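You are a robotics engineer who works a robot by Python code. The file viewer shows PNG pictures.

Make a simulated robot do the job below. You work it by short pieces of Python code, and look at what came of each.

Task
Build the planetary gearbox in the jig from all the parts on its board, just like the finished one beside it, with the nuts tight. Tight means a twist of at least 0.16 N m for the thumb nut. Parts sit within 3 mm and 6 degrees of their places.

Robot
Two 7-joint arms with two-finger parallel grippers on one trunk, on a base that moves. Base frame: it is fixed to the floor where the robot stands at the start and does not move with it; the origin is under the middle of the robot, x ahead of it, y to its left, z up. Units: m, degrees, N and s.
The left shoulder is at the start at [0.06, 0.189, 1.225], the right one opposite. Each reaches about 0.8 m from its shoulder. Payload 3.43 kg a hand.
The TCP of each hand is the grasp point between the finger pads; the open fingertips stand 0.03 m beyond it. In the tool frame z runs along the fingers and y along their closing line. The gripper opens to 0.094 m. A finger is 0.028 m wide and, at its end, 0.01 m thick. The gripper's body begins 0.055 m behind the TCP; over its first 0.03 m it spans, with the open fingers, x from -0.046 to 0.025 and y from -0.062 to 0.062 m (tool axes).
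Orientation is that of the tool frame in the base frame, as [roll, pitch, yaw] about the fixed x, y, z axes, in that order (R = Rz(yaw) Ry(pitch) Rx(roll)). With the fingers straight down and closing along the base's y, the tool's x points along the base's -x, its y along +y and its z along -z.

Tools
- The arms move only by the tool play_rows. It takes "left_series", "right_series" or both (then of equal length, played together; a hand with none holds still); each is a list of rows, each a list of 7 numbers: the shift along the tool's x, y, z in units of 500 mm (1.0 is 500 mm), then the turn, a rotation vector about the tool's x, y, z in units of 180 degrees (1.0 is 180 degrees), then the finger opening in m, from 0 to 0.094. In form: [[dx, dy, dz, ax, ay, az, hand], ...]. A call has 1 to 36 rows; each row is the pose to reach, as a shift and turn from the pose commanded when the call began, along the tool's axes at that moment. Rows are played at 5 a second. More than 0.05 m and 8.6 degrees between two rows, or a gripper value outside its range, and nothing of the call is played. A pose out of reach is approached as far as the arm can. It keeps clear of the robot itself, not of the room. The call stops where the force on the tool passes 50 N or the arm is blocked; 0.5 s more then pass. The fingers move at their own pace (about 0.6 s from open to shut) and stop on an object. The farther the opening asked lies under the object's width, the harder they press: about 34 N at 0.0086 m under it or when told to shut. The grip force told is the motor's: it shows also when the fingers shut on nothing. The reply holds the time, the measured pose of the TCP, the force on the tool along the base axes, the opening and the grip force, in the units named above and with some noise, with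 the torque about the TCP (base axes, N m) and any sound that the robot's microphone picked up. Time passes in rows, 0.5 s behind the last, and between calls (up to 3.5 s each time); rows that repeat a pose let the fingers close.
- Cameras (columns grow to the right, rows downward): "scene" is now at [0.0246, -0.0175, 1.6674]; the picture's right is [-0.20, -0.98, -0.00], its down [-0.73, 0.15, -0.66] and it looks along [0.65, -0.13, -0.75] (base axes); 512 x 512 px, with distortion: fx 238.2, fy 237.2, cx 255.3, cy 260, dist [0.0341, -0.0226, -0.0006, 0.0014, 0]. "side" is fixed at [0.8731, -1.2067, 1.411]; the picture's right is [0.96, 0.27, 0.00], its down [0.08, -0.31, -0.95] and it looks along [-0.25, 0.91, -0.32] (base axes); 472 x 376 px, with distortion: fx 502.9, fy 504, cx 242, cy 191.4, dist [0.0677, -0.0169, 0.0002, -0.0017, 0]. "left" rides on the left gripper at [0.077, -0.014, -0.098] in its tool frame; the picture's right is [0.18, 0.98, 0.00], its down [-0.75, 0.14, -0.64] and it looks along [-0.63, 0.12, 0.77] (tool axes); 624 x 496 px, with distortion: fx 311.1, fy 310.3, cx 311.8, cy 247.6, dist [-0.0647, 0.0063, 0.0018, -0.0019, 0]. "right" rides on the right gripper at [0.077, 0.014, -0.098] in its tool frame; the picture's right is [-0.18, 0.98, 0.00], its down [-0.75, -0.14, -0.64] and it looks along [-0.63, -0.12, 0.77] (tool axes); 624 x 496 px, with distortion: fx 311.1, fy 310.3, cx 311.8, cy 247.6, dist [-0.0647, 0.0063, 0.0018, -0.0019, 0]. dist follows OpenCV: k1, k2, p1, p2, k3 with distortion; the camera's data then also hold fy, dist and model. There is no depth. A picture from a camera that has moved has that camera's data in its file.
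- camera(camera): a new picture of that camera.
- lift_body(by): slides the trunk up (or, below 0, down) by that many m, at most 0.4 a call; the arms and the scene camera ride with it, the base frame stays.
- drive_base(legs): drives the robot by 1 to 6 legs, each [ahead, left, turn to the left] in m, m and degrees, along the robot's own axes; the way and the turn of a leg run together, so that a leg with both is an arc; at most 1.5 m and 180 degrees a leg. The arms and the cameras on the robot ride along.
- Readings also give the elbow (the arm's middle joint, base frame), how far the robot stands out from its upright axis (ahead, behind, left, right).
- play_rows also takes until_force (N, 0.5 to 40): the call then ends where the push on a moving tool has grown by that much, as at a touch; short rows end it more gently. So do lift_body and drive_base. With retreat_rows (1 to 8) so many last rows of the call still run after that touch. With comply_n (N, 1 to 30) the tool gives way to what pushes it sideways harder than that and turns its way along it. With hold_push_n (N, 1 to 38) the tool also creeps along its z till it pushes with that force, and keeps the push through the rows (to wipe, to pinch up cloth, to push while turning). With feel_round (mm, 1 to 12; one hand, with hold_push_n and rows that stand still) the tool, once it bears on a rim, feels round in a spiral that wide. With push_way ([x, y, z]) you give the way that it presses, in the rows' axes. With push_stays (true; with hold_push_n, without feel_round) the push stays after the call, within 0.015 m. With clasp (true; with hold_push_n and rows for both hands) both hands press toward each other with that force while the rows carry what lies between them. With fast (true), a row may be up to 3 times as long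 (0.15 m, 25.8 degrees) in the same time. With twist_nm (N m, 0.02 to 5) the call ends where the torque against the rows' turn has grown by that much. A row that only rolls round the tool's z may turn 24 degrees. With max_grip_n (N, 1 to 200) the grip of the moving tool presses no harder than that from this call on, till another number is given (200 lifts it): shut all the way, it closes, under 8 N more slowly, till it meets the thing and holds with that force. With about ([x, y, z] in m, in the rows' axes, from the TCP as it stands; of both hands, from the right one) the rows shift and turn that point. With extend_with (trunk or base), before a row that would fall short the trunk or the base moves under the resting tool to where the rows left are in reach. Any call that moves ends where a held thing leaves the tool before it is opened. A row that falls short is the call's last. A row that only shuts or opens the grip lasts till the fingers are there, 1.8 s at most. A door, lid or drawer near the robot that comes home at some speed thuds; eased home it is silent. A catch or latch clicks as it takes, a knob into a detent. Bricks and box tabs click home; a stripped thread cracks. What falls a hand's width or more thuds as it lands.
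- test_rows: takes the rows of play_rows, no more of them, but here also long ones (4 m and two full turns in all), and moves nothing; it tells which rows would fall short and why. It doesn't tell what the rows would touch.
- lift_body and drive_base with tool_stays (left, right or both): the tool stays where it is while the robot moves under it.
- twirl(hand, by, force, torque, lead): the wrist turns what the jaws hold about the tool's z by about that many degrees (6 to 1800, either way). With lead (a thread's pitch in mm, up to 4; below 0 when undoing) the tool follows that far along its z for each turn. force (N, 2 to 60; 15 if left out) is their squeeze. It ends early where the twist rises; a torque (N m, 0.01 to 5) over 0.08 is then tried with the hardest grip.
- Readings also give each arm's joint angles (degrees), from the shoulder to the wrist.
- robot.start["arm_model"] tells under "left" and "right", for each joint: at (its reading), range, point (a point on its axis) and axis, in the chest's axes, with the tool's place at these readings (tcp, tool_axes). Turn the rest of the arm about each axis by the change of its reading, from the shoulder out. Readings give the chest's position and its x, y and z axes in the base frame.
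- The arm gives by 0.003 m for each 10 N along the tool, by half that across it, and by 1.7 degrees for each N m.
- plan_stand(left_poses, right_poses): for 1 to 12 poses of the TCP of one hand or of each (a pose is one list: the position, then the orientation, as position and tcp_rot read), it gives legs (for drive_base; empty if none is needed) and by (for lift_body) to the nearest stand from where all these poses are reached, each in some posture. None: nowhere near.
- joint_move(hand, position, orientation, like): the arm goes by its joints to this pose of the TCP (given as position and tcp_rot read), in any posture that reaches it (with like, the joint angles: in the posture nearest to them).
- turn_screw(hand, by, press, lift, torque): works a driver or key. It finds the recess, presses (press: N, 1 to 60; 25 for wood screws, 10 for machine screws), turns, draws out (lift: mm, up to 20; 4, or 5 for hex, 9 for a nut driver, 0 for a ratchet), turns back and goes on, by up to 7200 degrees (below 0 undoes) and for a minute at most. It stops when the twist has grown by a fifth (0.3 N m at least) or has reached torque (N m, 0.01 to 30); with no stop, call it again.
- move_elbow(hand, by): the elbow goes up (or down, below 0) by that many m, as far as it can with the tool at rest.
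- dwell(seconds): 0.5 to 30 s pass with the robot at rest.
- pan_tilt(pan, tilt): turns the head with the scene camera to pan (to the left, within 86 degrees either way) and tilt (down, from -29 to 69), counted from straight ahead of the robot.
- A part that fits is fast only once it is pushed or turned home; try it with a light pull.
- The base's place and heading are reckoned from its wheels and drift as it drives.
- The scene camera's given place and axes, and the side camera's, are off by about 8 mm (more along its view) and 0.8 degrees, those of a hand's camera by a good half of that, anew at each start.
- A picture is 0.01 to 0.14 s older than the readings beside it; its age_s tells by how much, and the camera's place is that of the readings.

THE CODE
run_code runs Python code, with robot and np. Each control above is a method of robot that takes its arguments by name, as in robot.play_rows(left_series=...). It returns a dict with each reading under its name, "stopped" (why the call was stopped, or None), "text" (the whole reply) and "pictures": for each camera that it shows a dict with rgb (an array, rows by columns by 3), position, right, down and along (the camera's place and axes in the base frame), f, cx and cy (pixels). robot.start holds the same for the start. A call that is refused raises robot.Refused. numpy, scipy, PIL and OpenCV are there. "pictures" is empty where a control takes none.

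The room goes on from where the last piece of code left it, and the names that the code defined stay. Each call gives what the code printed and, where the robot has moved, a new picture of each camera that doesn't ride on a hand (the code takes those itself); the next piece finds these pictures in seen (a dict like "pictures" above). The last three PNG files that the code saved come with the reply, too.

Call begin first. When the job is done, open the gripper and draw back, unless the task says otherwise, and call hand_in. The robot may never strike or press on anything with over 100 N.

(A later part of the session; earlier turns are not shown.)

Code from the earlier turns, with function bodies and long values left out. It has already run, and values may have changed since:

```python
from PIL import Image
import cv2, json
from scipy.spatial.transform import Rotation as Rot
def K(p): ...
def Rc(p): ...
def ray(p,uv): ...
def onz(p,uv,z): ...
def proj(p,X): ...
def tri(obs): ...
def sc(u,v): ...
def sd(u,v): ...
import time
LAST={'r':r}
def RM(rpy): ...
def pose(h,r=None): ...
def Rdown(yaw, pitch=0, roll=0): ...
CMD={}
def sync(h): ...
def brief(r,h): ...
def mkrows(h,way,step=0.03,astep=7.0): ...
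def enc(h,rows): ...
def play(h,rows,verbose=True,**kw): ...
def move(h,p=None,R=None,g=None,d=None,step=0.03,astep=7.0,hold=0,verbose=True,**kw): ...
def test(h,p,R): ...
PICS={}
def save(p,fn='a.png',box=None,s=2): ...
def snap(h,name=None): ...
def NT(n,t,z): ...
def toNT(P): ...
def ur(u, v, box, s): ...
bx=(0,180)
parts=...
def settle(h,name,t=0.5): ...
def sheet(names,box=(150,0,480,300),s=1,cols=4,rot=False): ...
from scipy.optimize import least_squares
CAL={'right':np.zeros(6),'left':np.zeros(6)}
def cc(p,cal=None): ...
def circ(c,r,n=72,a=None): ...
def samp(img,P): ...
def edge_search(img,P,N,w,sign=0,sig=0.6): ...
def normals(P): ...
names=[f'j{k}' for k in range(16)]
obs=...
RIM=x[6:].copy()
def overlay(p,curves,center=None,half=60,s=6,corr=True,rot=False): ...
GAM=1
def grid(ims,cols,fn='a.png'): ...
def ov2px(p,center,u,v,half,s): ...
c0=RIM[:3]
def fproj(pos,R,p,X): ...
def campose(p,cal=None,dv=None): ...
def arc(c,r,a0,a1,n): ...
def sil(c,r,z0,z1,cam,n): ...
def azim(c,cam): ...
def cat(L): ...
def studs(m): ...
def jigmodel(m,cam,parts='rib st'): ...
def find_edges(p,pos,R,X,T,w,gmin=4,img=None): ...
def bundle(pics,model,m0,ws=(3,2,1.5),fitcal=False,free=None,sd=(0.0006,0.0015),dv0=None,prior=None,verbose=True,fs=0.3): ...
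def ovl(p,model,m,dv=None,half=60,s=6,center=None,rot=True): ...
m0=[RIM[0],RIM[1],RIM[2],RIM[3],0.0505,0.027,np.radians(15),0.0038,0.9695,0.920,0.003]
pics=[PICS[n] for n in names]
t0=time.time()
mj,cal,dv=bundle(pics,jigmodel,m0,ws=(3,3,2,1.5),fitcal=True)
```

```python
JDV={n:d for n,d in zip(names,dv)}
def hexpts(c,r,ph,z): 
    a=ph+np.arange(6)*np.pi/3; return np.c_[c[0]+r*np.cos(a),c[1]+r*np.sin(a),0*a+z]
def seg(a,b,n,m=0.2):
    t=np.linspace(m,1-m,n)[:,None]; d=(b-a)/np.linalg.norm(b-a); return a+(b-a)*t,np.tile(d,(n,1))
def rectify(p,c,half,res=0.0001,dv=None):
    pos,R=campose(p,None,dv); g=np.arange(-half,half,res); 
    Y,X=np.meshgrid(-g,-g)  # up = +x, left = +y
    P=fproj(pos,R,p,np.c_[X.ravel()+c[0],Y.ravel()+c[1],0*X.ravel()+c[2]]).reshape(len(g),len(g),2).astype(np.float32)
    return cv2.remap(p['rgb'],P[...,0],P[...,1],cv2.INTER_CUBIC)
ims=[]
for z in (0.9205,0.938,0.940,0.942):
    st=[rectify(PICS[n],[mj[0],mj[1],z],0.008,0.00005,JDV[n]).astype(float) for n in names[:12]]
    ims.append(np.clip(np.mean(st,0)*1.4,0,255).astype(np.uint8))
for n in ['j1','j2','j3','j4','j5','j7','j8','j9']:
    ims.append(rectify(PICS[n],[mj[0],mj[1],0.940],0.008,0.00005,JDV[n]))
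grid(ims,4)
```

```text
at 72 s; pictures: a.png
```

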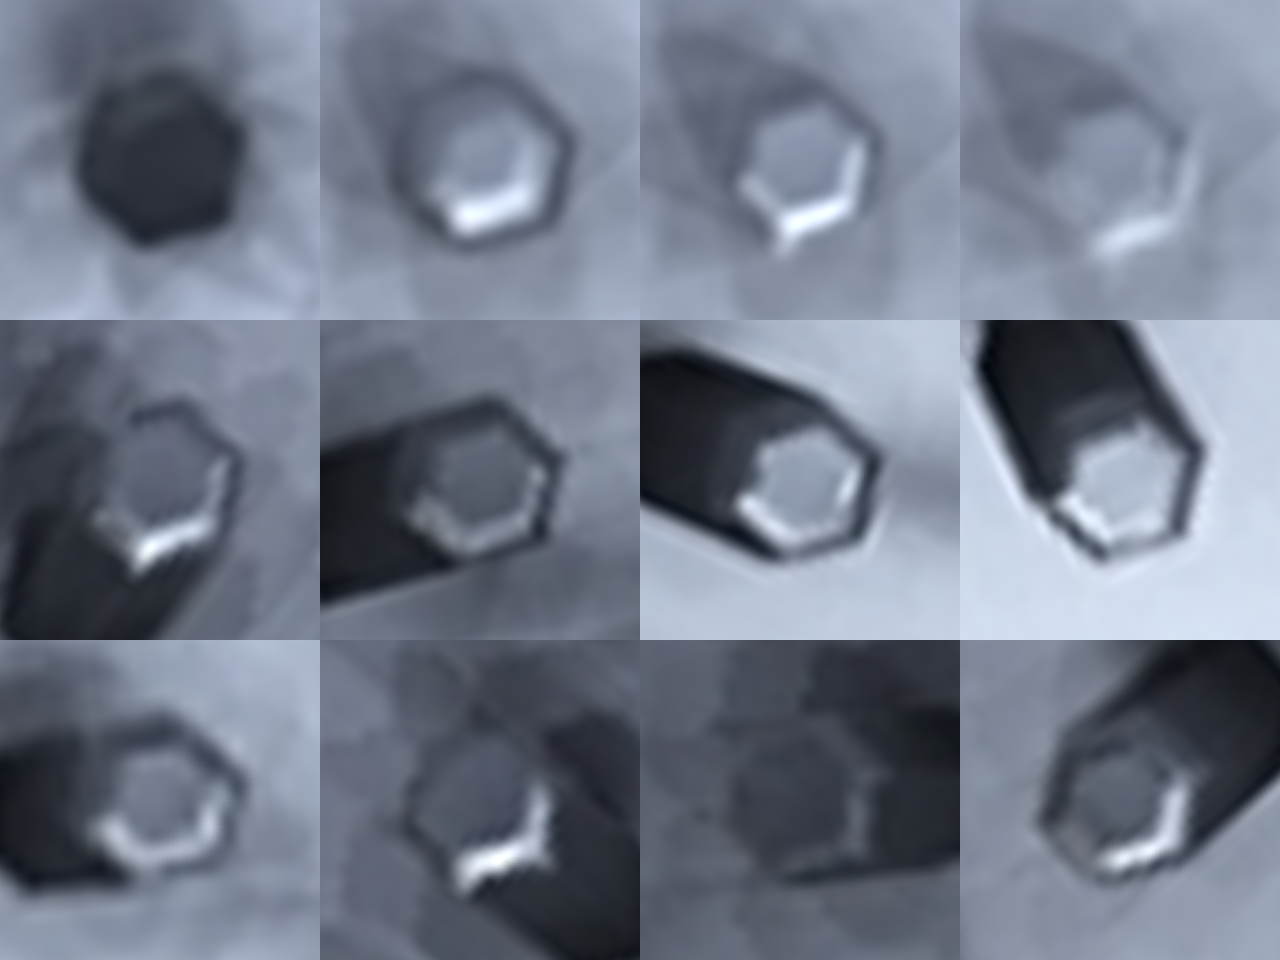

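```python
def survey(tag,P,specs,h='right'):
    out=[]
    for k,(yaw,pit,dz,off) in enumerate(specs):
        y=16.8+yaw; fw=np.array([np.cos(np.radians(y)),np.sin(np.radians(y)),0])
        r=move(h,np.array(P)+[0,0,dz]+off*fw,Rdown(y,pit),hold=1,verbose=False,astep=8)
        if 'out of reach' in r['text']: print(brief(r,h))
        settle(h,f'{tag}{k}'); out.append(f'{tag}{k}')
    return out
SUN=NT(0.7326,-0.3095,0.885)+[0.004,-0.002,0]
move('right',SUN+[0,0,0.15],Rdown(16.8),verbose=False)
ns=survey('sun',SUN,[(0,0,.06,0),(0,0,.065,0.03),(60,0,.06,0),(120,0,.06,0),(-60,0,.06,0),(-120,0,.06,0),(0,30,.06,-0.02)])
move('right',SUN+[0,0,0.09],Rdown(16.8),verbose=False)
grid([overlay(PICS[n],[],center=SUN-[0,0,0.007],half=50,s=4,rot=True) for n in ns],4)
save(np.rot90(PICS['sun6']['rgb'],2),'b.png',box=(0,180,624,496),s=2.2)
```

```text
t86.5 pos [ 0.7954 -0.0867  0.9435] rot [179.7, 0.4, 20.0] F [0.2, -0.3, -0.1] T [0.01, 0.0, 0.0] w 0.0939 ff 0.0 | right hand out of reach, approached as far as the arm can: row 1 (row 1: joint 7 at its end (1 is at the shoulder); short by 0.0 m and 7.0 degrees) ; right joints allow a turn about the tool's z of: [340.0, 0.0]
t91.6 pos [ 0.7956 -0.0777  0.9448] rot [170.6, 12.4, 9.7] F [0.3, -0.6, 0.3] T [-0.02, 0.03, 0.04] w 0.0939 ff 0.1 | right hand out of reach, approached as far as the arm can: row 8 (row 8: joint 6 at its end (1 is at the shoulder); short by 0.003 m and 8.0 degrees) ; right joints allow a turn about the tool's z of: [330.0, -10.0]
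at 98 s; pictures: scene, side, a.png, b.png
```

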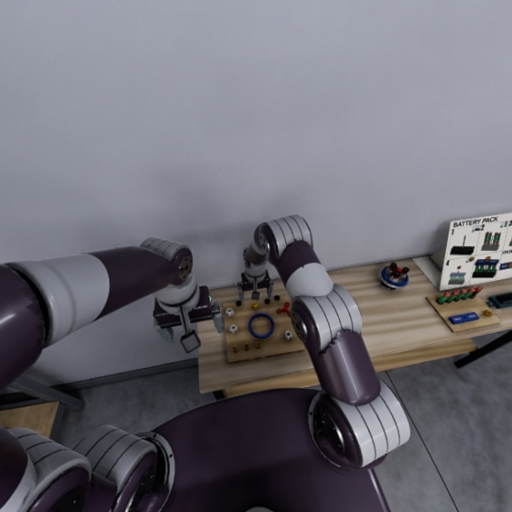

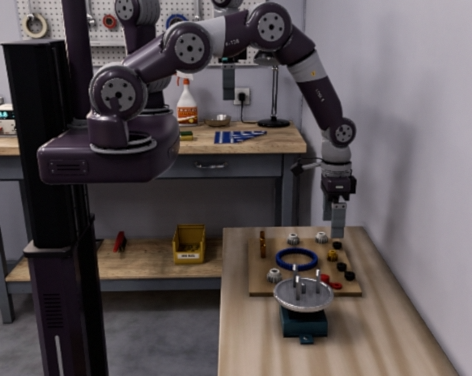

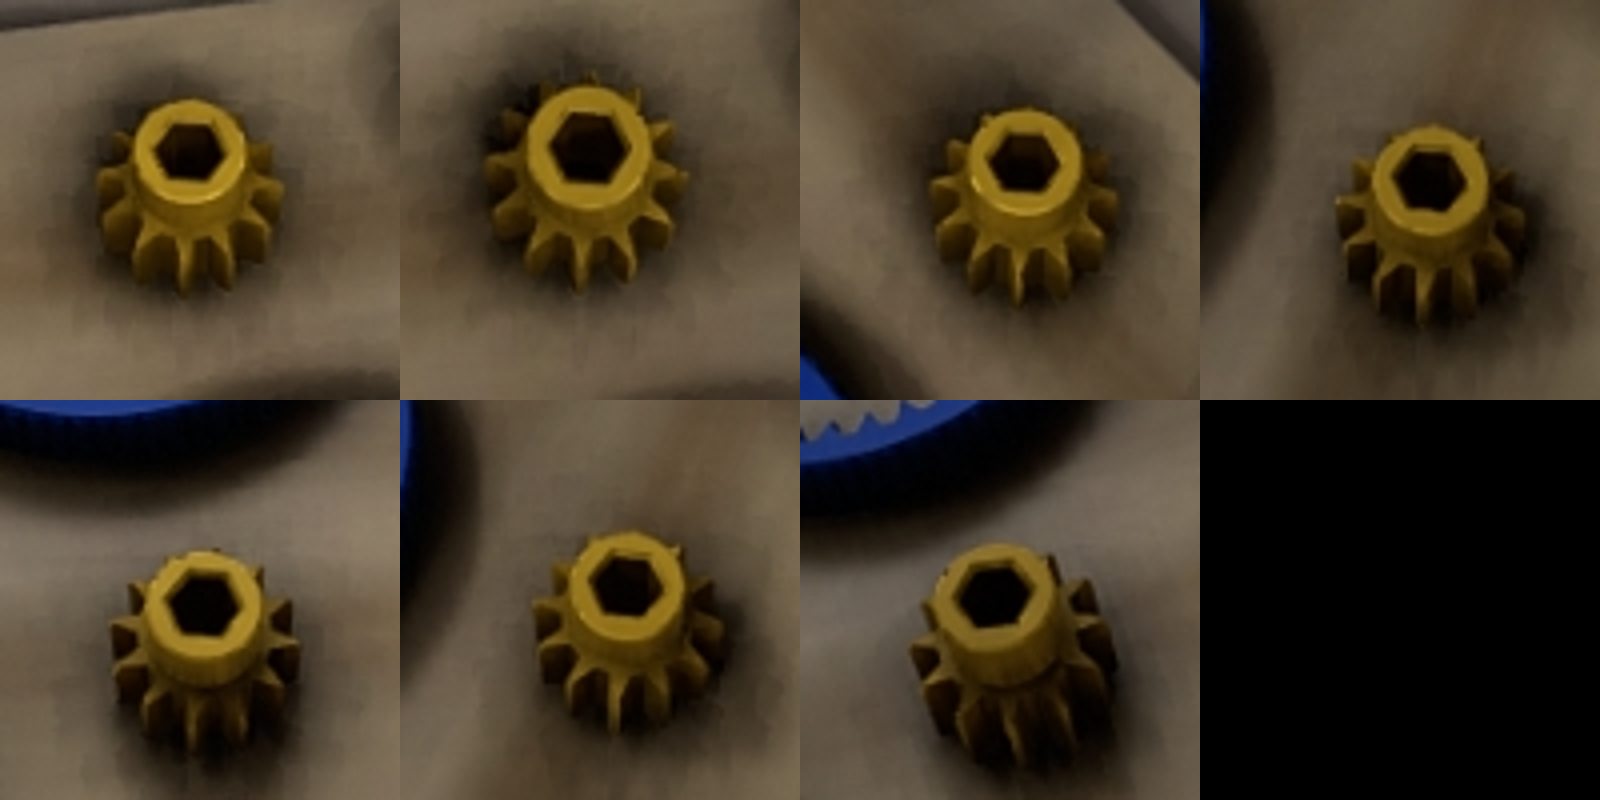

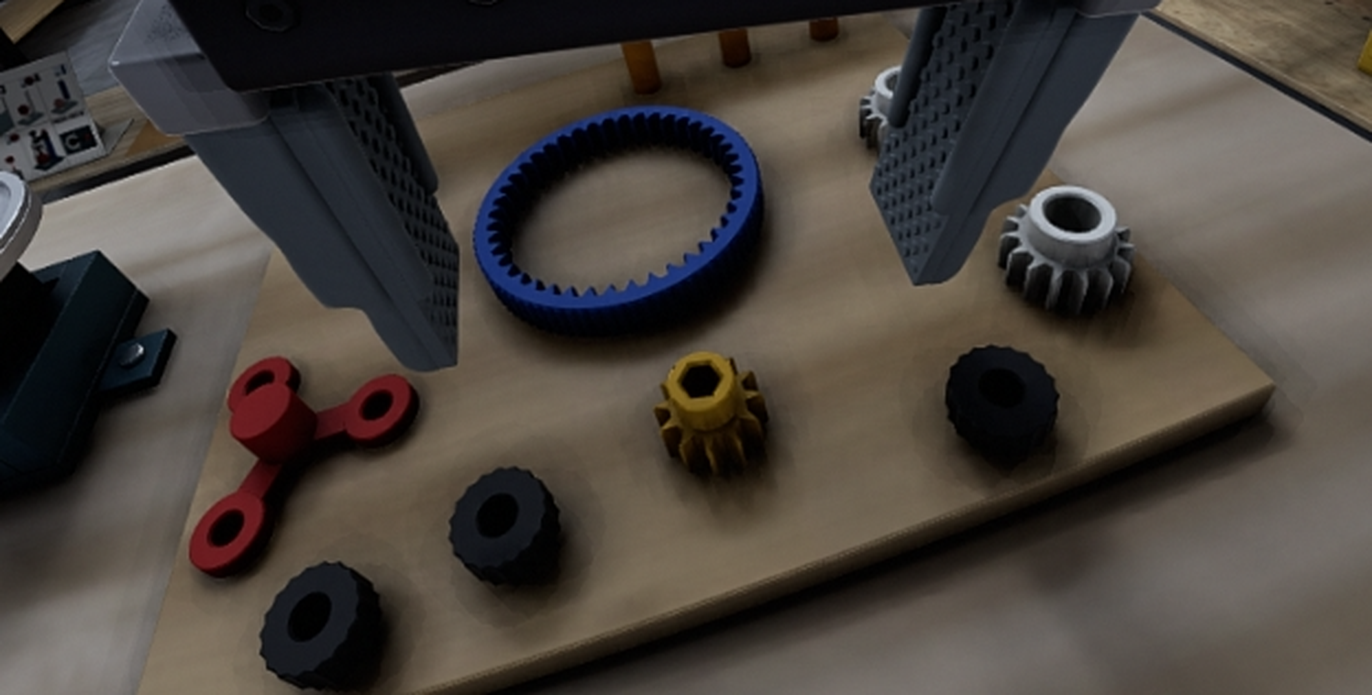

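```python
def yawof(R): return (np.degrees(np.arctan2(-R[0,1],R[1,1]))-16.8+180)%360-180+16.8
def Rz(a): return Rot.from_euler('z',a,degrees=True).as_matrix()
def mkrows(h,way,step=0.03,astep=7.0):
    p0,R0=CMD[h]; rows=[]; pa,Ra=p0,R0
    for (p,R,g) in way:
        ya,yb=yawof(Ra),yawof(R); A=Rz(-ya)@Ra; B=Rz(-yb)@R
        rv=Rot.from_matrix(A.T@B).as_rotvec(); ang=np.hypot(np.degrees(np.linalg.norm(rv)),yb-ya)*1.05
        n=max(1,int(np.ceil(np.linalg.norm(p-pa)/step-1e-6)),int(np.ceil(ang/astep-1e-6)))
        for i in range(1,n+1):
            rows.append((pa+(p-pa)*i/n,Rz(ya+(yb-ya)*i/n)@A@Rot.from_rotvec(rv*i/n).as_matrix(),g))
        pa,Ra=p,R
    return rows
print(LAST['r']['right_joint angles'],yawof(CMD['right'][1]))
def tri_ov(names,center,uv,half,s,cols):
    ob=[]
    for k,(n,(u,v)) in enumerate(zip(names,uv)):
        W=2*half*s; u-=(k%cols)*W; v-=(k//cols)*W
        ob.append((cc(PICS[n]),ov2px(PICS[n],center,W-1-u,W-1-v,half,s)))
    return tri(ob)
X,e=tri_ov(ns,SUN-[0,0,0.007],[(190,152),(589,147),(1024,162),(1430,178),(203,603),(627,586),(996,595)],50,4,4); print(X,e)
ims=[]
for z in (X[2],X[2]-0.010,X[2]-0.012,X[2]-0.014):
    st=[]
    for n in ns[:6]: st.append(rectify(PICS[n],[X[0],X[1],z],0.018,0.0001).astype(float))
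    ims.append(np.clip(np.mean(st,0)*1.4,0,255).astype(np.uint8))
grid(ims,4)
```

```text
[-9.4, 59.2, 5.4, 85.1, 0.4, 30.3, 9.8] 16.80000000000003
[ 0.7988 -0.0852  0.8849] [array([-0.2,  0.5]), array([-0.1, -0.2]), array([0.7, 0.9]), array([ 0.4, -1.3]), array([0.2, 0.2]), array([ 0.1, -0.1]), array([-0.7,  0.2])]
at 98 s; pictures: a.png
```

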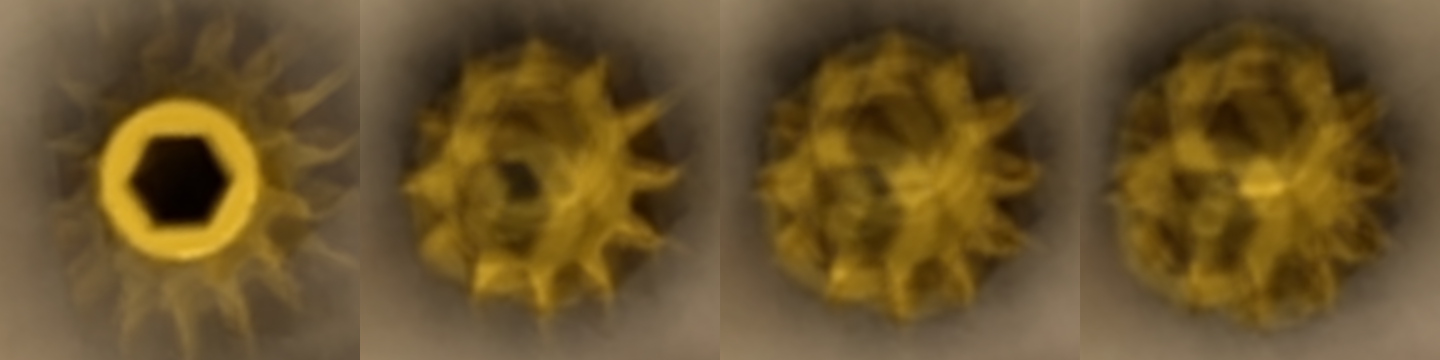

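```python
SUN=X.copy()
off=SUN-NT(0.7326,-0.3095,0.885); off[2]=0; print(off)
G={k:onz(PICS['b1'],ur(u,v,bx,2.2),z)+off for k,(u,v,z) in parts.items()}
G['pl2']=NT(0.7246,-0.2119+0.008,0.885)+off
NS={'sun':ns}
def go(P,z=1.0,R=None,h='right'):
    c=CMD[h][0]
    if c[2]<z-0.001: move(h,[c[0],c[1],z],verbose=False)
    return move(h,[P[0],P[1],z],R,verbose=False,astep=8)
for k,sp in [('pl2',[(0,0,.06,0),(-70,0,.06,0),(70,0,.06,0)]),('nut1',[(70,0,.065,0),(0,0,.065,0),(-70,0,.065,0)]),('nut2',[(-70,0,.065,0),(0,0,.065,0),(70,0,.065,0)]),('nut3',[(70,0,.065,0),(0,0,.065,0),(-70,0,.065,0)]),('car',[(-70,0,.065,0),(0,0,.065,0),(70,0,.065,0),(70,20,.065,0)]),('ring',[(70,0,.08,0),(0,0,.08,0),(-70,0,.08,0),(0,0,.08,0.04)]),('pl1',[(0,0,.07,0),(-70,0,.07,0),(70,0,.07,0)])]:
    go(G[k],0.97); NS[k]=survey(k+'_',G[k],sp)
ims=[overlay(PICS[n],[],center=G[k]-[0,0,0.005],half=50,s=3,rot=True) for k in ['pl2','pl1','nut1','nut2','nut3'] for n in NS[k]]
grid(ims,3,'a.png')
grid([overlay(PICS[n],[],center=G[k]-[0,0,0.005],half=100,s=2,rot=True) for k in ['car','ring'] for n in NS[k]],4,'b.png')
```

```text
[ 0.008  -0.0006  0.    ]
at 172 s; pictures: scene, side, a.png, b.png
```

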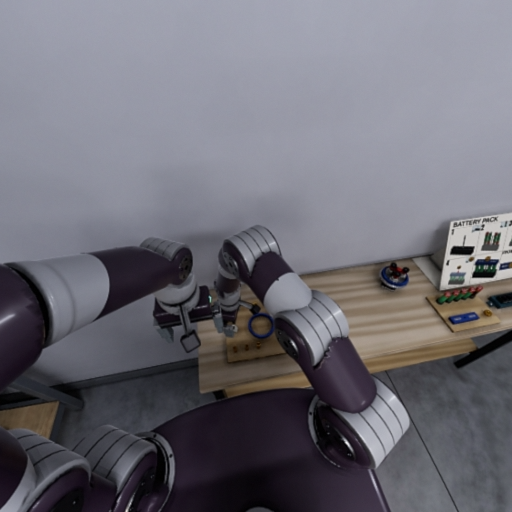

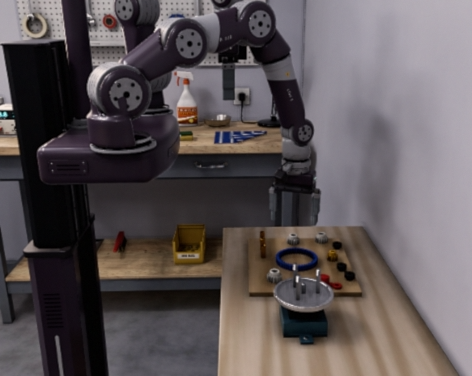

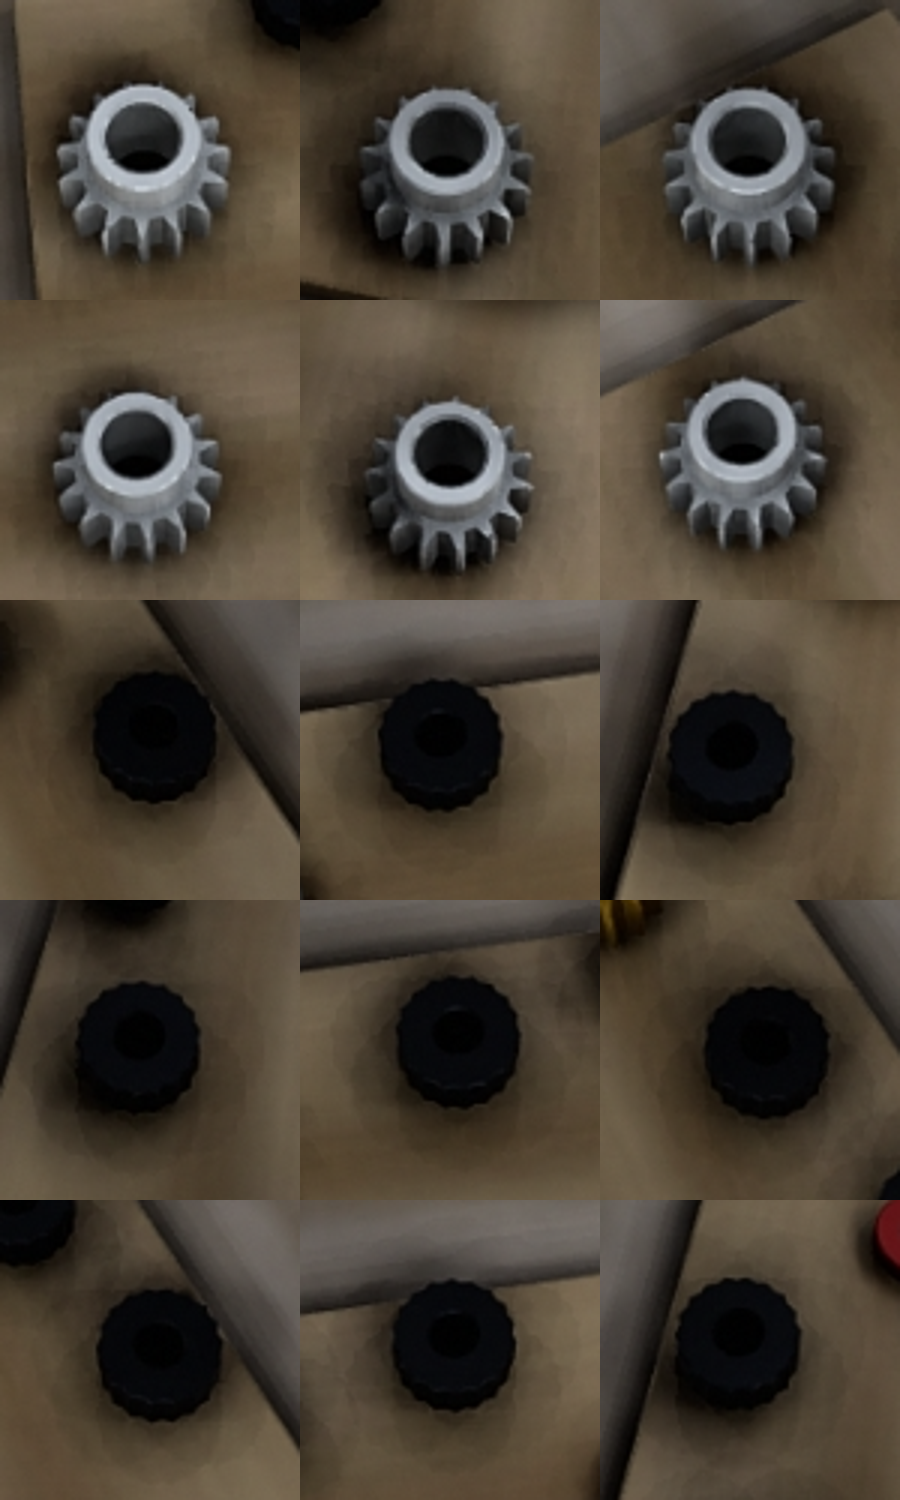

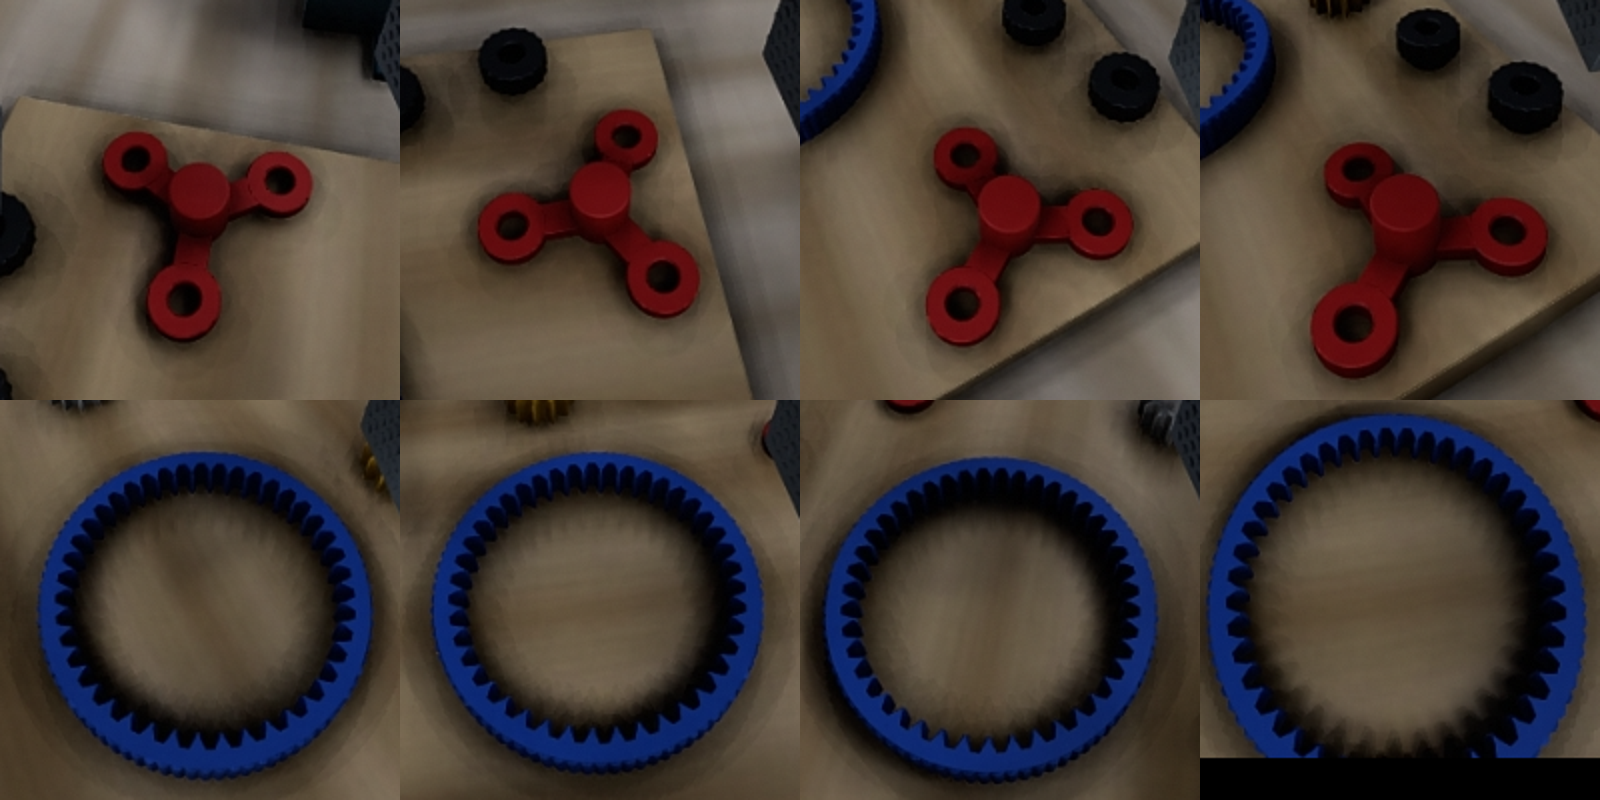

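```python
for k,sp in [('sl2',[(70,0,.075,0),(0,0,.075,0),(-70,0,.075,0),(-110,0,.075,0)]),('pl3',[(-70,0,.07,0),(0,0,.07,0),(70,0,.07,0)])]:
    go(G[k],0.99); NS[k]=survey(k+'_',G[k],sp)
go(G['pl3'],1.0,Rdown(16.8))
grid([overlay(PICS[n],[],center=G['sl2']-[0,0,0.015],half=110,s=3,rot=True) for n in NS['sl2']],2,'a.png')
grid([overlay(PICS[n],[],center=G['pl3']-[0,0,0.005],half=50,s=4,rot=True) for n in NS['pl3']],3,'b.png')
```

```text
at 196 s; pictures: scene, side, a.png, b.png
```

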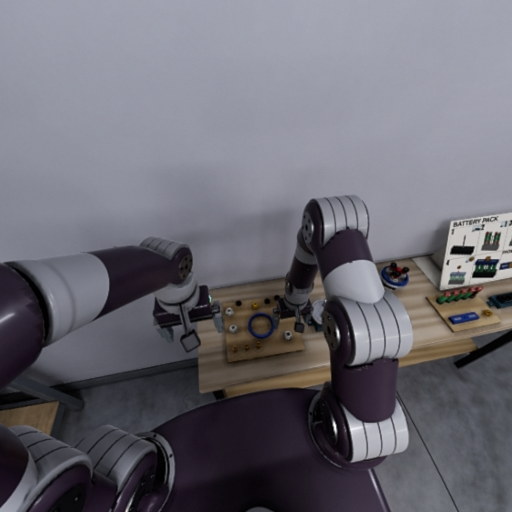

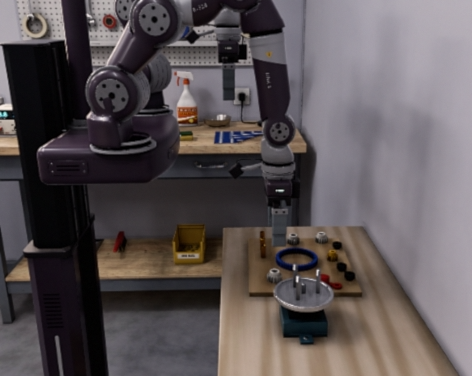

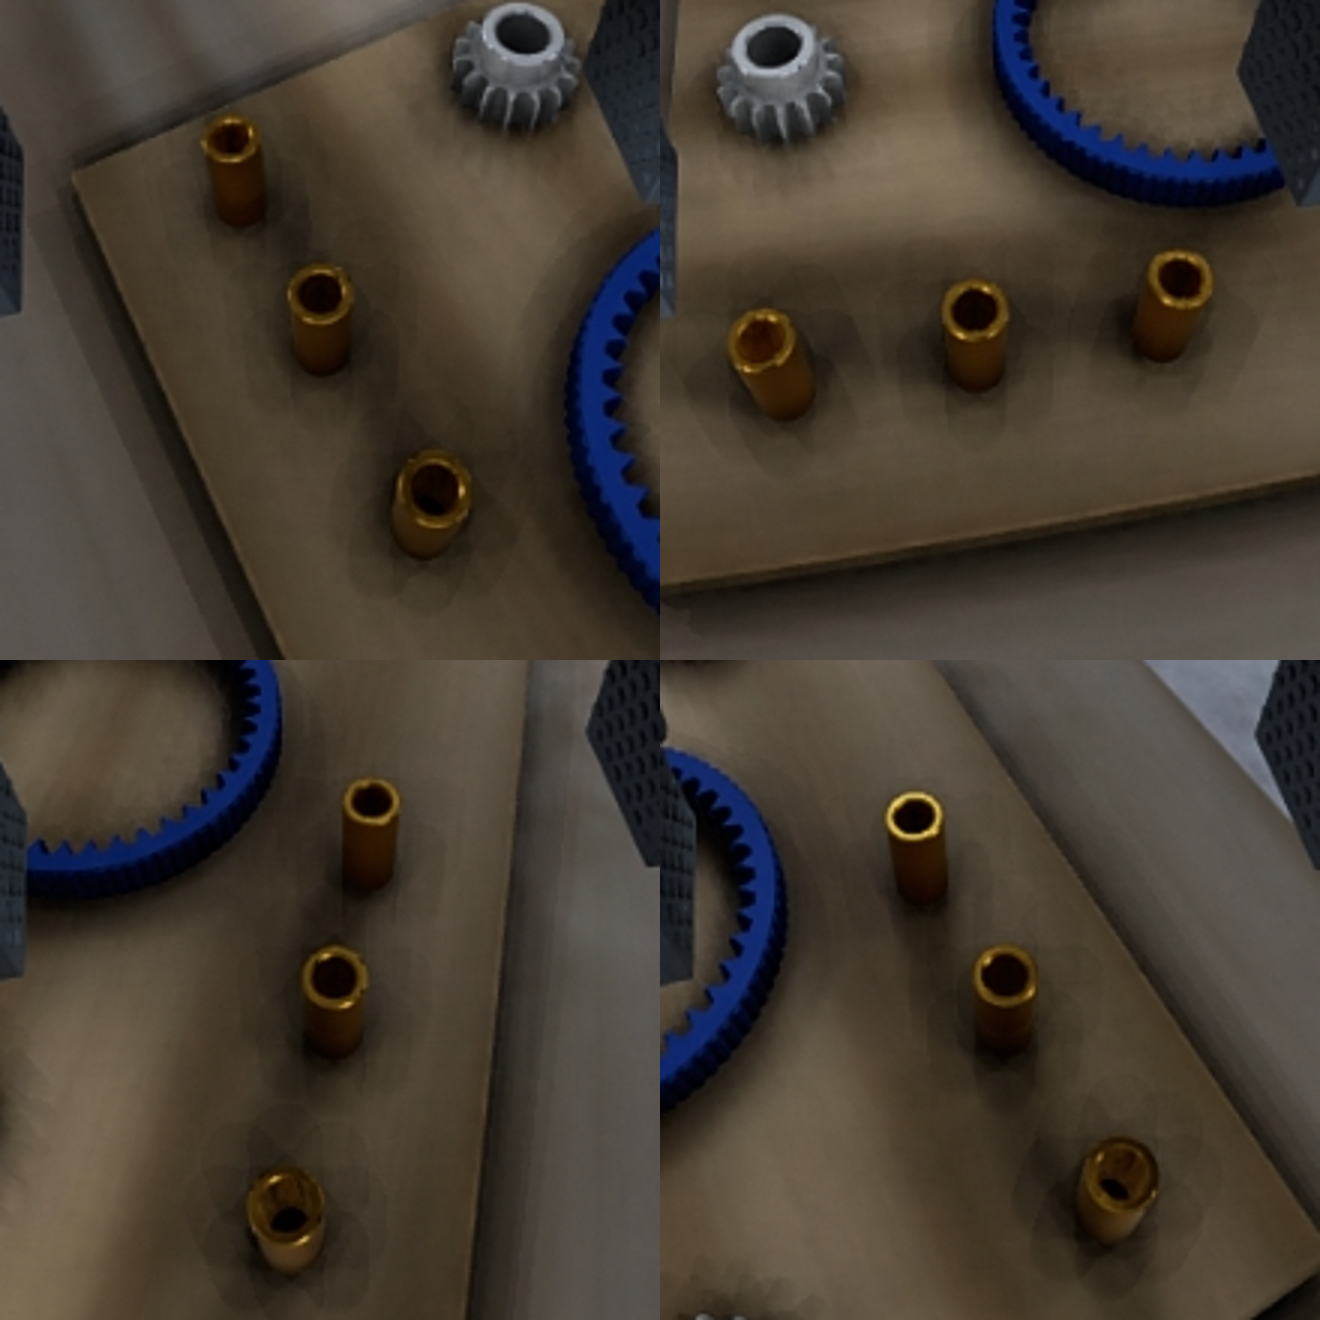

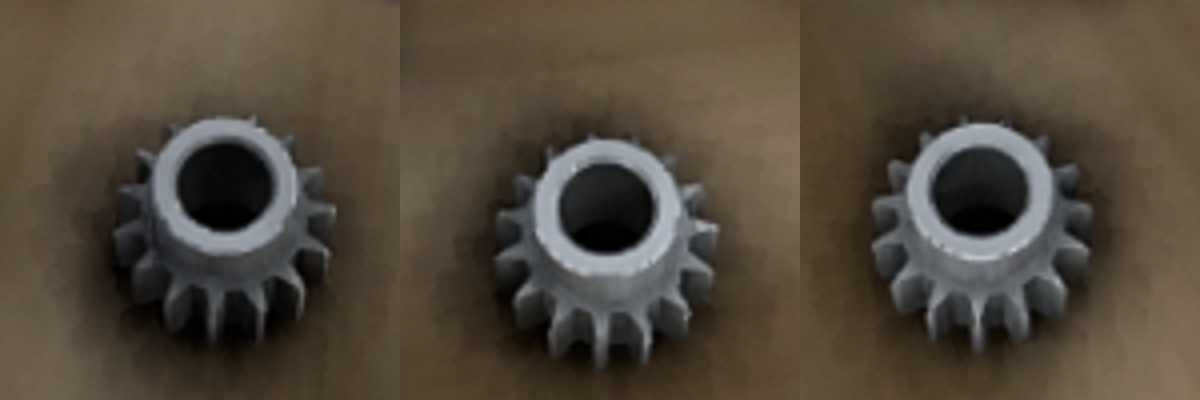

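```python
def tubemodel(m,cam):  # x,y,ztop,rout,rin,zbot
    az=azim(m,cam)
    return cat([arc(m[:3],m[3],az+np.pi-1.4,az+np.pi+1.4,14),arc(m[:3],m[4],0,2*np.pi*23/24,24),sil(m,m[3],m[5]+0.003,m[2]-0.003,cam,8),arc([m[0],m[1],m[5]],m[3],az-1.2,az+1.2,12)])
def hubmodel(m,cam):  # x,y,ztop,rout,rin
    az=azim(m,cam)
    return cat([arc(m[:3],m[3],az+np.pi-1.5,az+np.pi+1.5,20),arc(m[:3],m[4],0,2*np.pi*31/32,32)])
def sunmodel(m,cam):  # x,y,ztop,rout,rhex,phase
    az=azim(m,cam); H=hexpts(m,m[4],m[5],m[2])
    return cat([arc(m[:3],m[3],az+np.pi-1.5,az+np.pi+1.5,20)]+[seg(H[k],H[(k+1)%6],5,0.25) for k in range(6)])
M={}
c=G['sl2']-[0,0,0.015]
for k,uv in [('sl1',[(232,137),(762,340),(286,1203),(1120,1172)]),('sl2',[(321,294),(975,310),(335,977),(1004,975)]),('sl3',[(433,487),(1180,279),(372,803),(914,816)])]:
    X,e=tri_ov(NS['sl2'],c,uv,110,3,2); print(k,X)
    M[k],_,dv=bundle([PICS[n] for n in NS['sl2']],tubemodel,[*X,0.0062,0.0043,X[2]-0.030])
ims=[ovl(PICS[n],tubemodel,M['sl3'],d,half=30,s=6) for n,d in zip(NS['sl2'],dv)]
X,e=tri_ov(NS['pl3'],G['pl3']-[0,0,0.005],[(224,186),(607,208),(979,190)],50,4,3)
M['pl3'],_,dv=bundle([PICS[n] for n in NS['pl3']],hubmodel,[*X,0.0105,0.0068]); ims+=[ovl(PICS[NS['pl3'][0]],hubmodel,M['pl3'],dv[0],half=30,s=6)]
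X,e=tri_ov(NS['pl2'],G['pl2']-[0,0,0.005],[(142,138),(446,141),(747,141)],50,3,3)
M['pl2'],_,dv=bundle([PICS[n] for n in NS['pl2']],hubmodel,[*X,0.0105,0.0068]); ims+=[ovl(PICS[NS['pl2'][0]],hubmodel,M['pl2'],dv[0],half=30,s=6)]
X,e=tri_ov(NS['pl1'],G['pl1']-[0,0,0.005],[(137,144),(450,152),(741,131)],50,3,3)
M['pl1'],_,dv=bundle([PICS[n] for n in NS['pl1']],hubmodel,[*X,0.0105,0.0068]); ims+=[ovl(PICS[NS['pl1'][0]],hubmodel,M['pl1'],dv[0],half=30,s=6)]
M['sun'],_,dv=bundle([PICS[n] for n in NS['sun']],sunmodel,[*SUN,0.008,0.0052,np.radians(31.5)]); ims+=[ovl(PICS[NS['sun'][1]],sunmodel,M['sun'],dv[1],half=30,s=6)]
SDV=dv
grid(ims,4)
```

```text
sl1 [ 0.613  -0.0306  0.8934]
med res [0.16 0.3  0.33 0.3 ] 
m [612.93 -30.42 892.8    6.27   4.3  862.97] 
sig [0.32 0.34 0.86 0.05 0.05 1.01]
sl2 [ 0.6235 -0.0712  0.8927]
med res [0.28 0.26 0.14 0.28] 
m [623.41 -70.97 892.9    6.2    4.42 862.64] 
sig [0.33 0.33 0.84 0.06 0.04 1.01]
sl3 [ 0.6337 -0.1115  0.8933]
med res [0.31 0.18 0.17 0.13] 
m [ 633.95 -111.7   893.13    6.29    4.35  862.6 ] 
sig [0.35 0.39 0.84 0.05 0.04 0.99]
med res [0.13 0.11 0.11] 
m [ 683.4  -217.99  885.76   10.57    6.79] 
sig [0.42 0.37 1.01 0.08 0.05]
med res [0.13 0.17 0.11] 
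m [760.86  14.08 882.92  10.8    6.92] 
sig [0.43 0.37 0.96 0.08 0.05]
med res [0.09 0.21 0.12] 
m [691.94 -12.35 884.6   10.64   6.84] 
sig [0.43 0.37 1.01 0.08 0.05]
med res [0.15 0.19 0.13 0.2  0.21 0.24 0.19] 
m [798.86 -85.18 884.82   8.06   5.01 573.27] 
sig [ 0.25  0.25  0.56  0.04  0.03 24.71]
at 196 s; pictures: a.png
```

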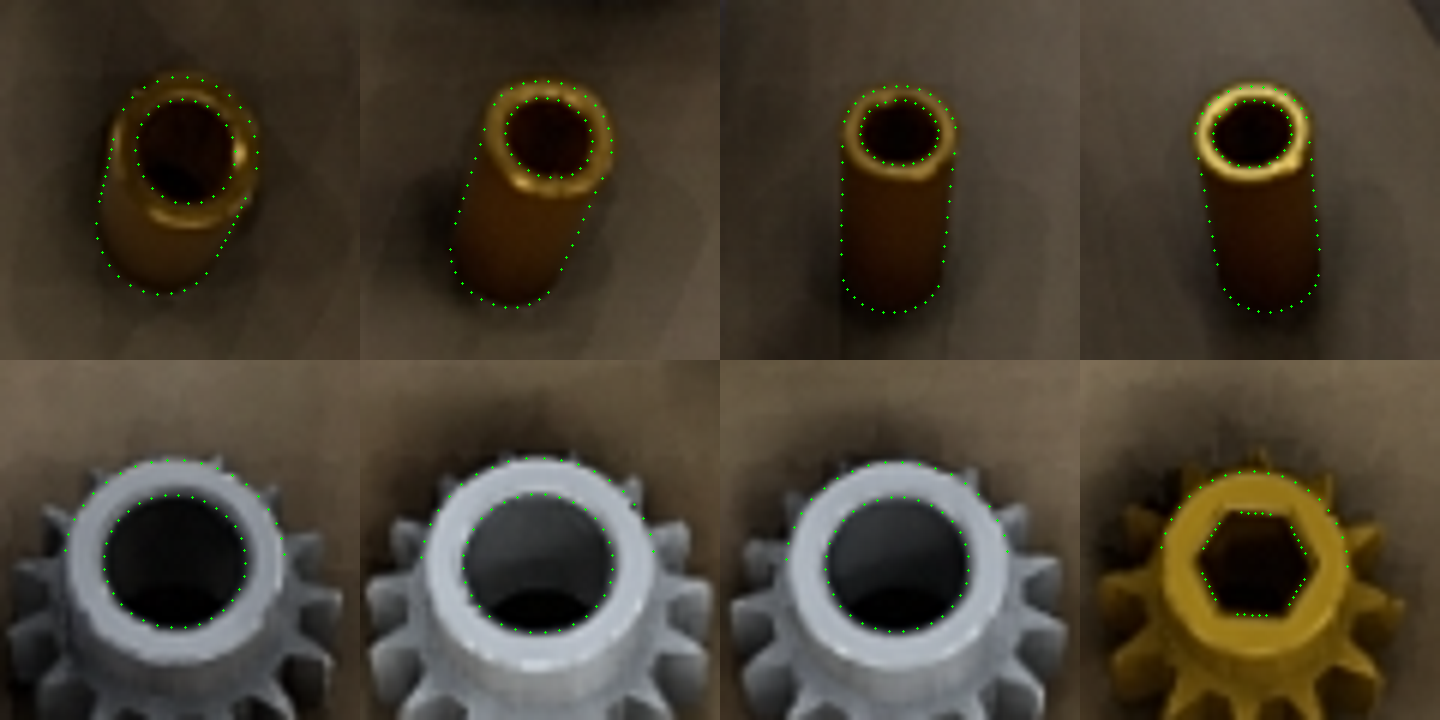

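```python
def nutmodel(m,cam): # x,y,ztop,rout,rin,zlow
    az=azim(m,cam)
    return cat([arc(m[:3],m[3],az+np.pi-1.5,az+np.pi+1.5,30),arc(m[:3],m[4],0,2*np.pi*15/16,16),arc([m[0],m[1],m[5]],m[3],az-1.3,az+1.3,24)])
ims=[]
for k,uv in [('nut1',[(154,126),(440,134),(731,145)]),('nut2',[(139,135),(458,132),(767,142)]),('nut3',[(157,144),(454,133),(739,132)])]:
    X,e=tri_ov(NS[k],G[k]-[0,0,0.005],uv,50,3,3); print(X)
    M[k],_,dv=bundle([PICS[n] for n in NS[k]],nutmodel,[*X,0.012,0.005,X[2]-0.010])
    GAM=0.5; ims.append(ovl(PICS[NS[k][0]],nutmodel,M[k],dv[0],half=35,s=6)); GAM=1
def carholes(m): return [np.array([m[0]+m[4]*np.cos(m[3]+k*2*np.pi/3),m[1]+m[4]*np.sin(m[3]+k*2*np.pi/3),m[2]]) for k in range(3)]
def carmodel(m,cam): # x,y,zeye,phase,R,rhole,reye,zstub,rstub
    L=[]; az=azim(m,cam)
    for k,c in enumerate(carholes(m)):
        a=azim(c,cam); L.append(arc(c,m[5],0,2*np.pi*15/16,16)); L.append(arc(c,m[6],a+np.pi-1.5,a+np.pi+1.5,14))
    L.append(arc([m[0],m[1],m[7]],m[8],az+np.pi-1.5,az+np.pi+1.5,14)); L.append(arc([m[0],m[1],m[7]],m[8]-0.0003,az-1.2,az+1.2,10))
    return cat(L)
cc_=G['car']-[0,0,0.005]
Xs,e=tri_ov(NS['car'],cc_,[(199,190),(600,190),(1008,203),(1404,203)],100,2,4)
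Xh,e=tri_ov(NS['car'],cc_,[(184,298),(512,226),(965,155),(1359,168)],100,2,4); print(Xs,Xh,e)
M['car'],_,dv=bundle([PICS[n] for n in NS['car']],carmodel,[Xs[0],Xs[1],Xh[2],np.arctan2(*(Xh-Xs)[1::-1]),0.027,0.0047,0.0105,Xs[2],0.008])
ims.append(ovl(PICS[NS['car'][3]],carmodel,M['car'],dv[3],half=70,s=3))
def ringmodel(m,cam): # x,y,ztop,rout,zbot
    az=azim(m,cam)
    return cat([arc(m[:3],m[3],az+np.pi-1.7,az+np.pi+1.7,60),arc(m[:3],m[3],az-1.0,az+1.0,40)])
X,e=tri_ov(NS['ring'][:3],G['ring']-[0,0,0.005],[(205,608),(597,606),(991,612)],100,2,4) if False else (G['ring'],0)
M['ring'],_,dv=bundle([PICS[n] for n in NS['ring']],ringmodel,[X[0],X[1],0.875,0.050],ws=(6,3,2,1.5)); RDV=dv
ims.append(ovl(PICS[NS['ring'][0]],ringmodel,M['ring'],dv[0],half=105,s=2))
grid(ims,3)
st=[rectify(PICS[n],M['ring'][:3],0.055,0.0001,d).astype(float) for n,d in zip(NS['ring'][:3],dv)]
Image.fromarray(np.clip(np.mean(st,0)*1.5,0,255).astype(np.uint8)).save('b.png')
```

```text
[ 0.8036 -0.0171  0.8767]
med res [0.24 0.25 0.3 ] 
m [803.65 -16.97 876.28  11.67   4.58 867.98] 
sig [0.44 0.37 0.99 0.08 0.06 1.06]
[ 0.8251 -0.1339  0.8749]
med res [0.28 0.28 0.28] 
m [ 825.11 -133.71  874.81   11.75    4.74  866.04] 
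sig [0.44 0.37 1.   0.09 0.06 1.07]
[ 0.8451 -0.1723  0.8759]
med res [0.29 0.26 0.26] 
m [ 845.35 -172.19  875.17   11.7     4.72  866.59] 
sig [0.44 0.36 1.   0.09 0.06 1.07]
[ 0.795  -0.2084  0.8802] [ 0.7872 -0.1825  0.8666] [array([ 1.4, -0.2]), array([-1.9, -1.1]), array([1.4, 0.9]), array([-0.8,  0.2])]
med res [0.19 0.19 0.18 0.17] 
m [ 795.15 -208.46  866.34 1866.19   27.3     4.71   10.56  880.3     9.06] 
sig [0.35 0.33 0.8  1.25 0.12 0.03 0.06 0.74 0.05]
med res [0.26 0.18 0.2  0.2 ] 
m [ 716.89 -116.3   874.68   50.01] 
sig [0.4  0.31 1.07 0.28]
at 196 s; pictures: a.png, b.png
```

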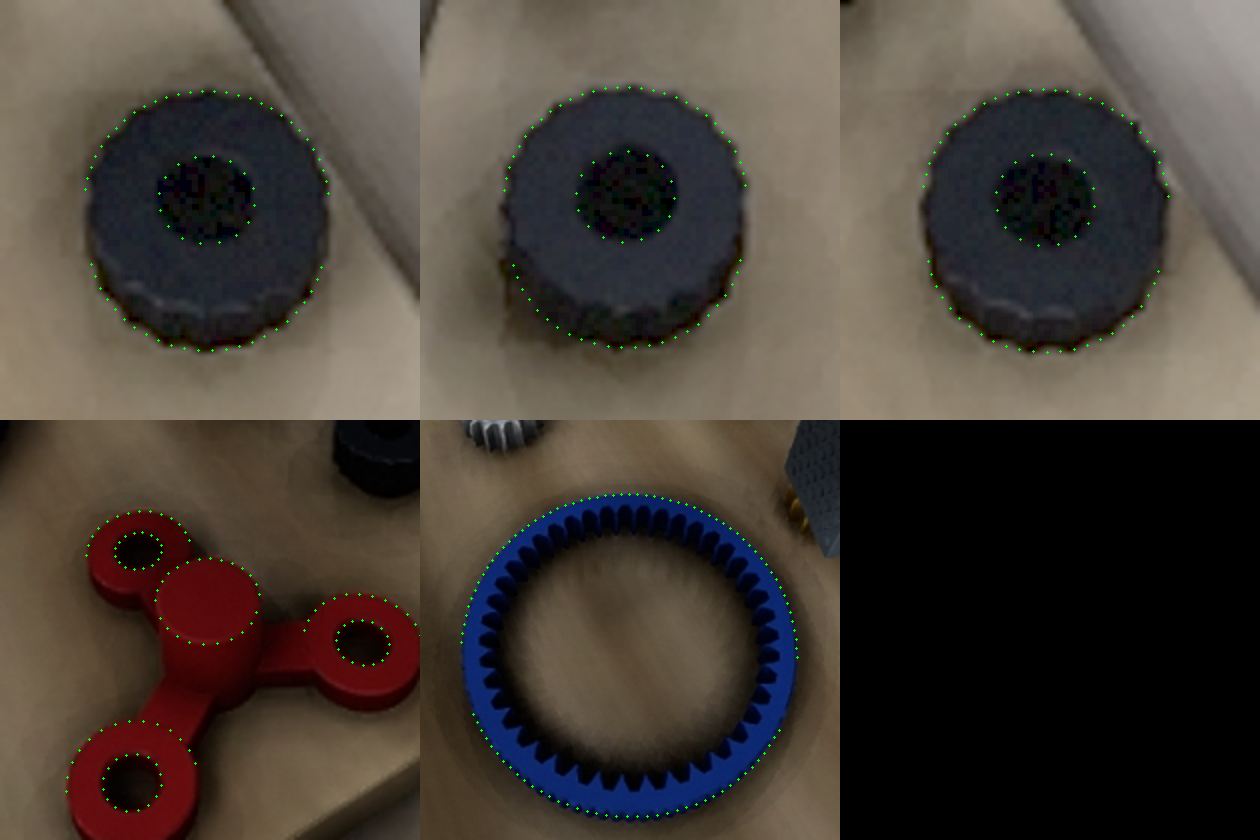

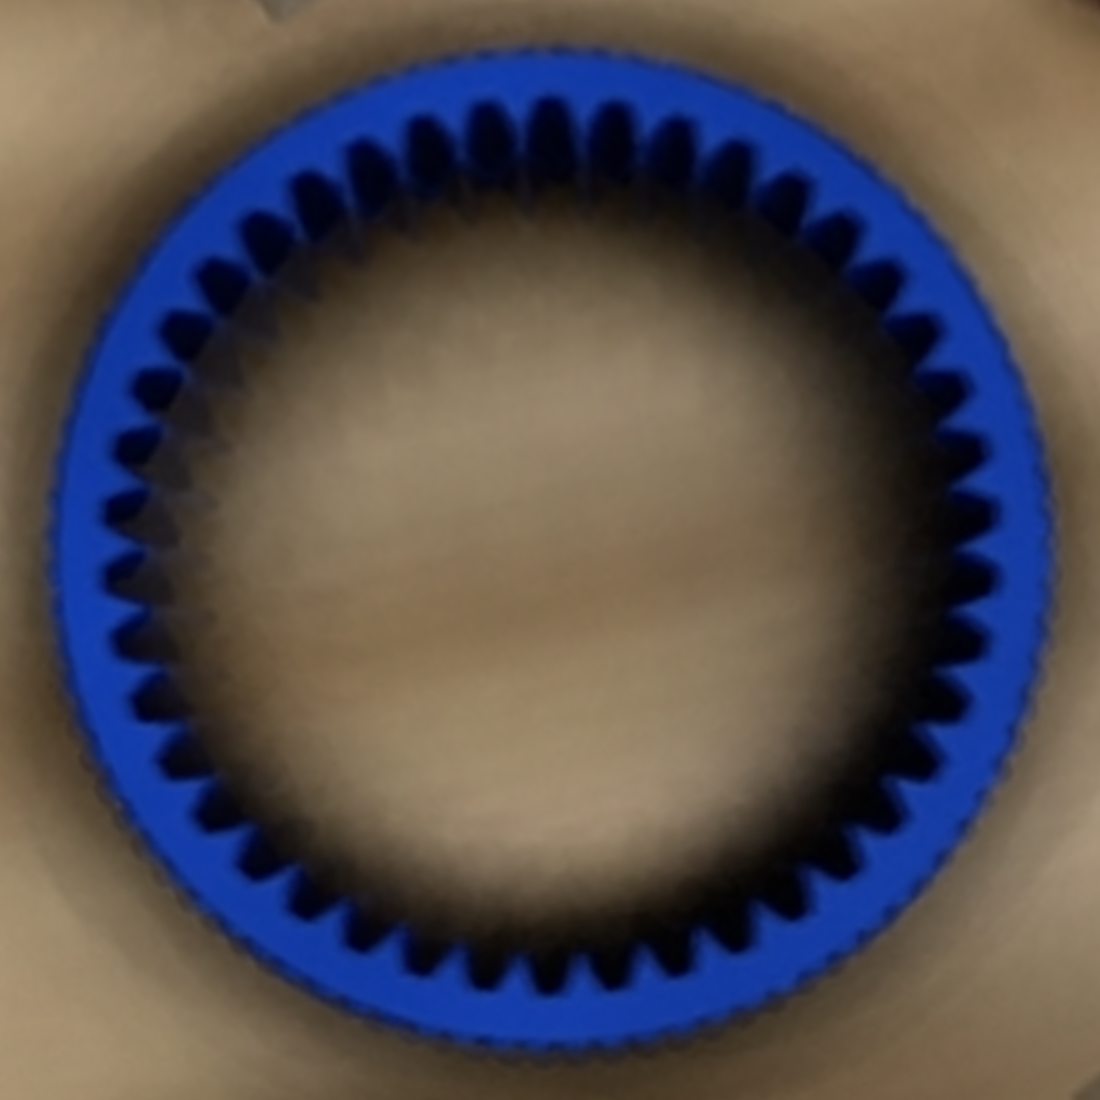

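```python
def toolcam(h='right'):
    ps=[p for p in PICS.values() if p.get('hand')==h and 'tool' in p][-40:]
    Ts=[];Rs=[]
    for p in ps:
        pos,R=campose(p); t,Rt=p['tool']; Ts.append(Rt.T@(pos-t)); Rs.append(Rt.T@R)
    return np.median(Ts,0),Rot.from_matrix(np.array(Rs)).mean().as_matrix()
TC=toolcam(); print(TC)
p=PICS['j4']
def rect_tool(p,x,res=0.0001):
    ys=np.arange(-0.08,0.08,res); zs=np.arange(-0.05,0.04,res); Y,Z=np.meshgrid(ys,zs)
    P=fproj(TC[0],TC[1],p,np.c_[0*Y.ravel()+x,Y.ravel(),Z.ravel()]).reshape(len(zs),len(ys),2).astype(np.float32)
    im=cv2.remap(p['rgb'],P[...,0],P[...,1],cv2.INTER_CUBIC); im=(255*(im/255.)**0.7).astype(np.uint8)
    for y in np.arange(-0.08,0.08,0.01): cv2.line(im,(int((y+.08)/res),0),(int((y+.08)/res),len(zs)),(0,255,0),1); cv2.putText(im,f'{y*1000:.0f}',(int((y+.08)/res)+2,14),0,0.5,(255,255,0))
    for z in np.arange(-0.05,0.04,0.01): cv2.line(im,(0,int((z+.05)/res)),(len(ys),int((z+.05)/res)),(0,255,0),1); cv2.putText(im,f'{z*1000:.0f}',(2,int((z+.05)/res)-2),0,0.5,(255,255,0))
    return im
Image.fromarray(rect_tool(PICS['j3'],0.014)).save('a.png')
```

```text
(array([ 0.0753,  0.0138, -0.0999]), array([[-0.1873, -0.7463, -0.6387],
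       [ 0.9823, -0.1408, -0.1236],
       [ 0.0024, -0.6505,  0.7595]]))
at 196 s; pictures: a.png
```

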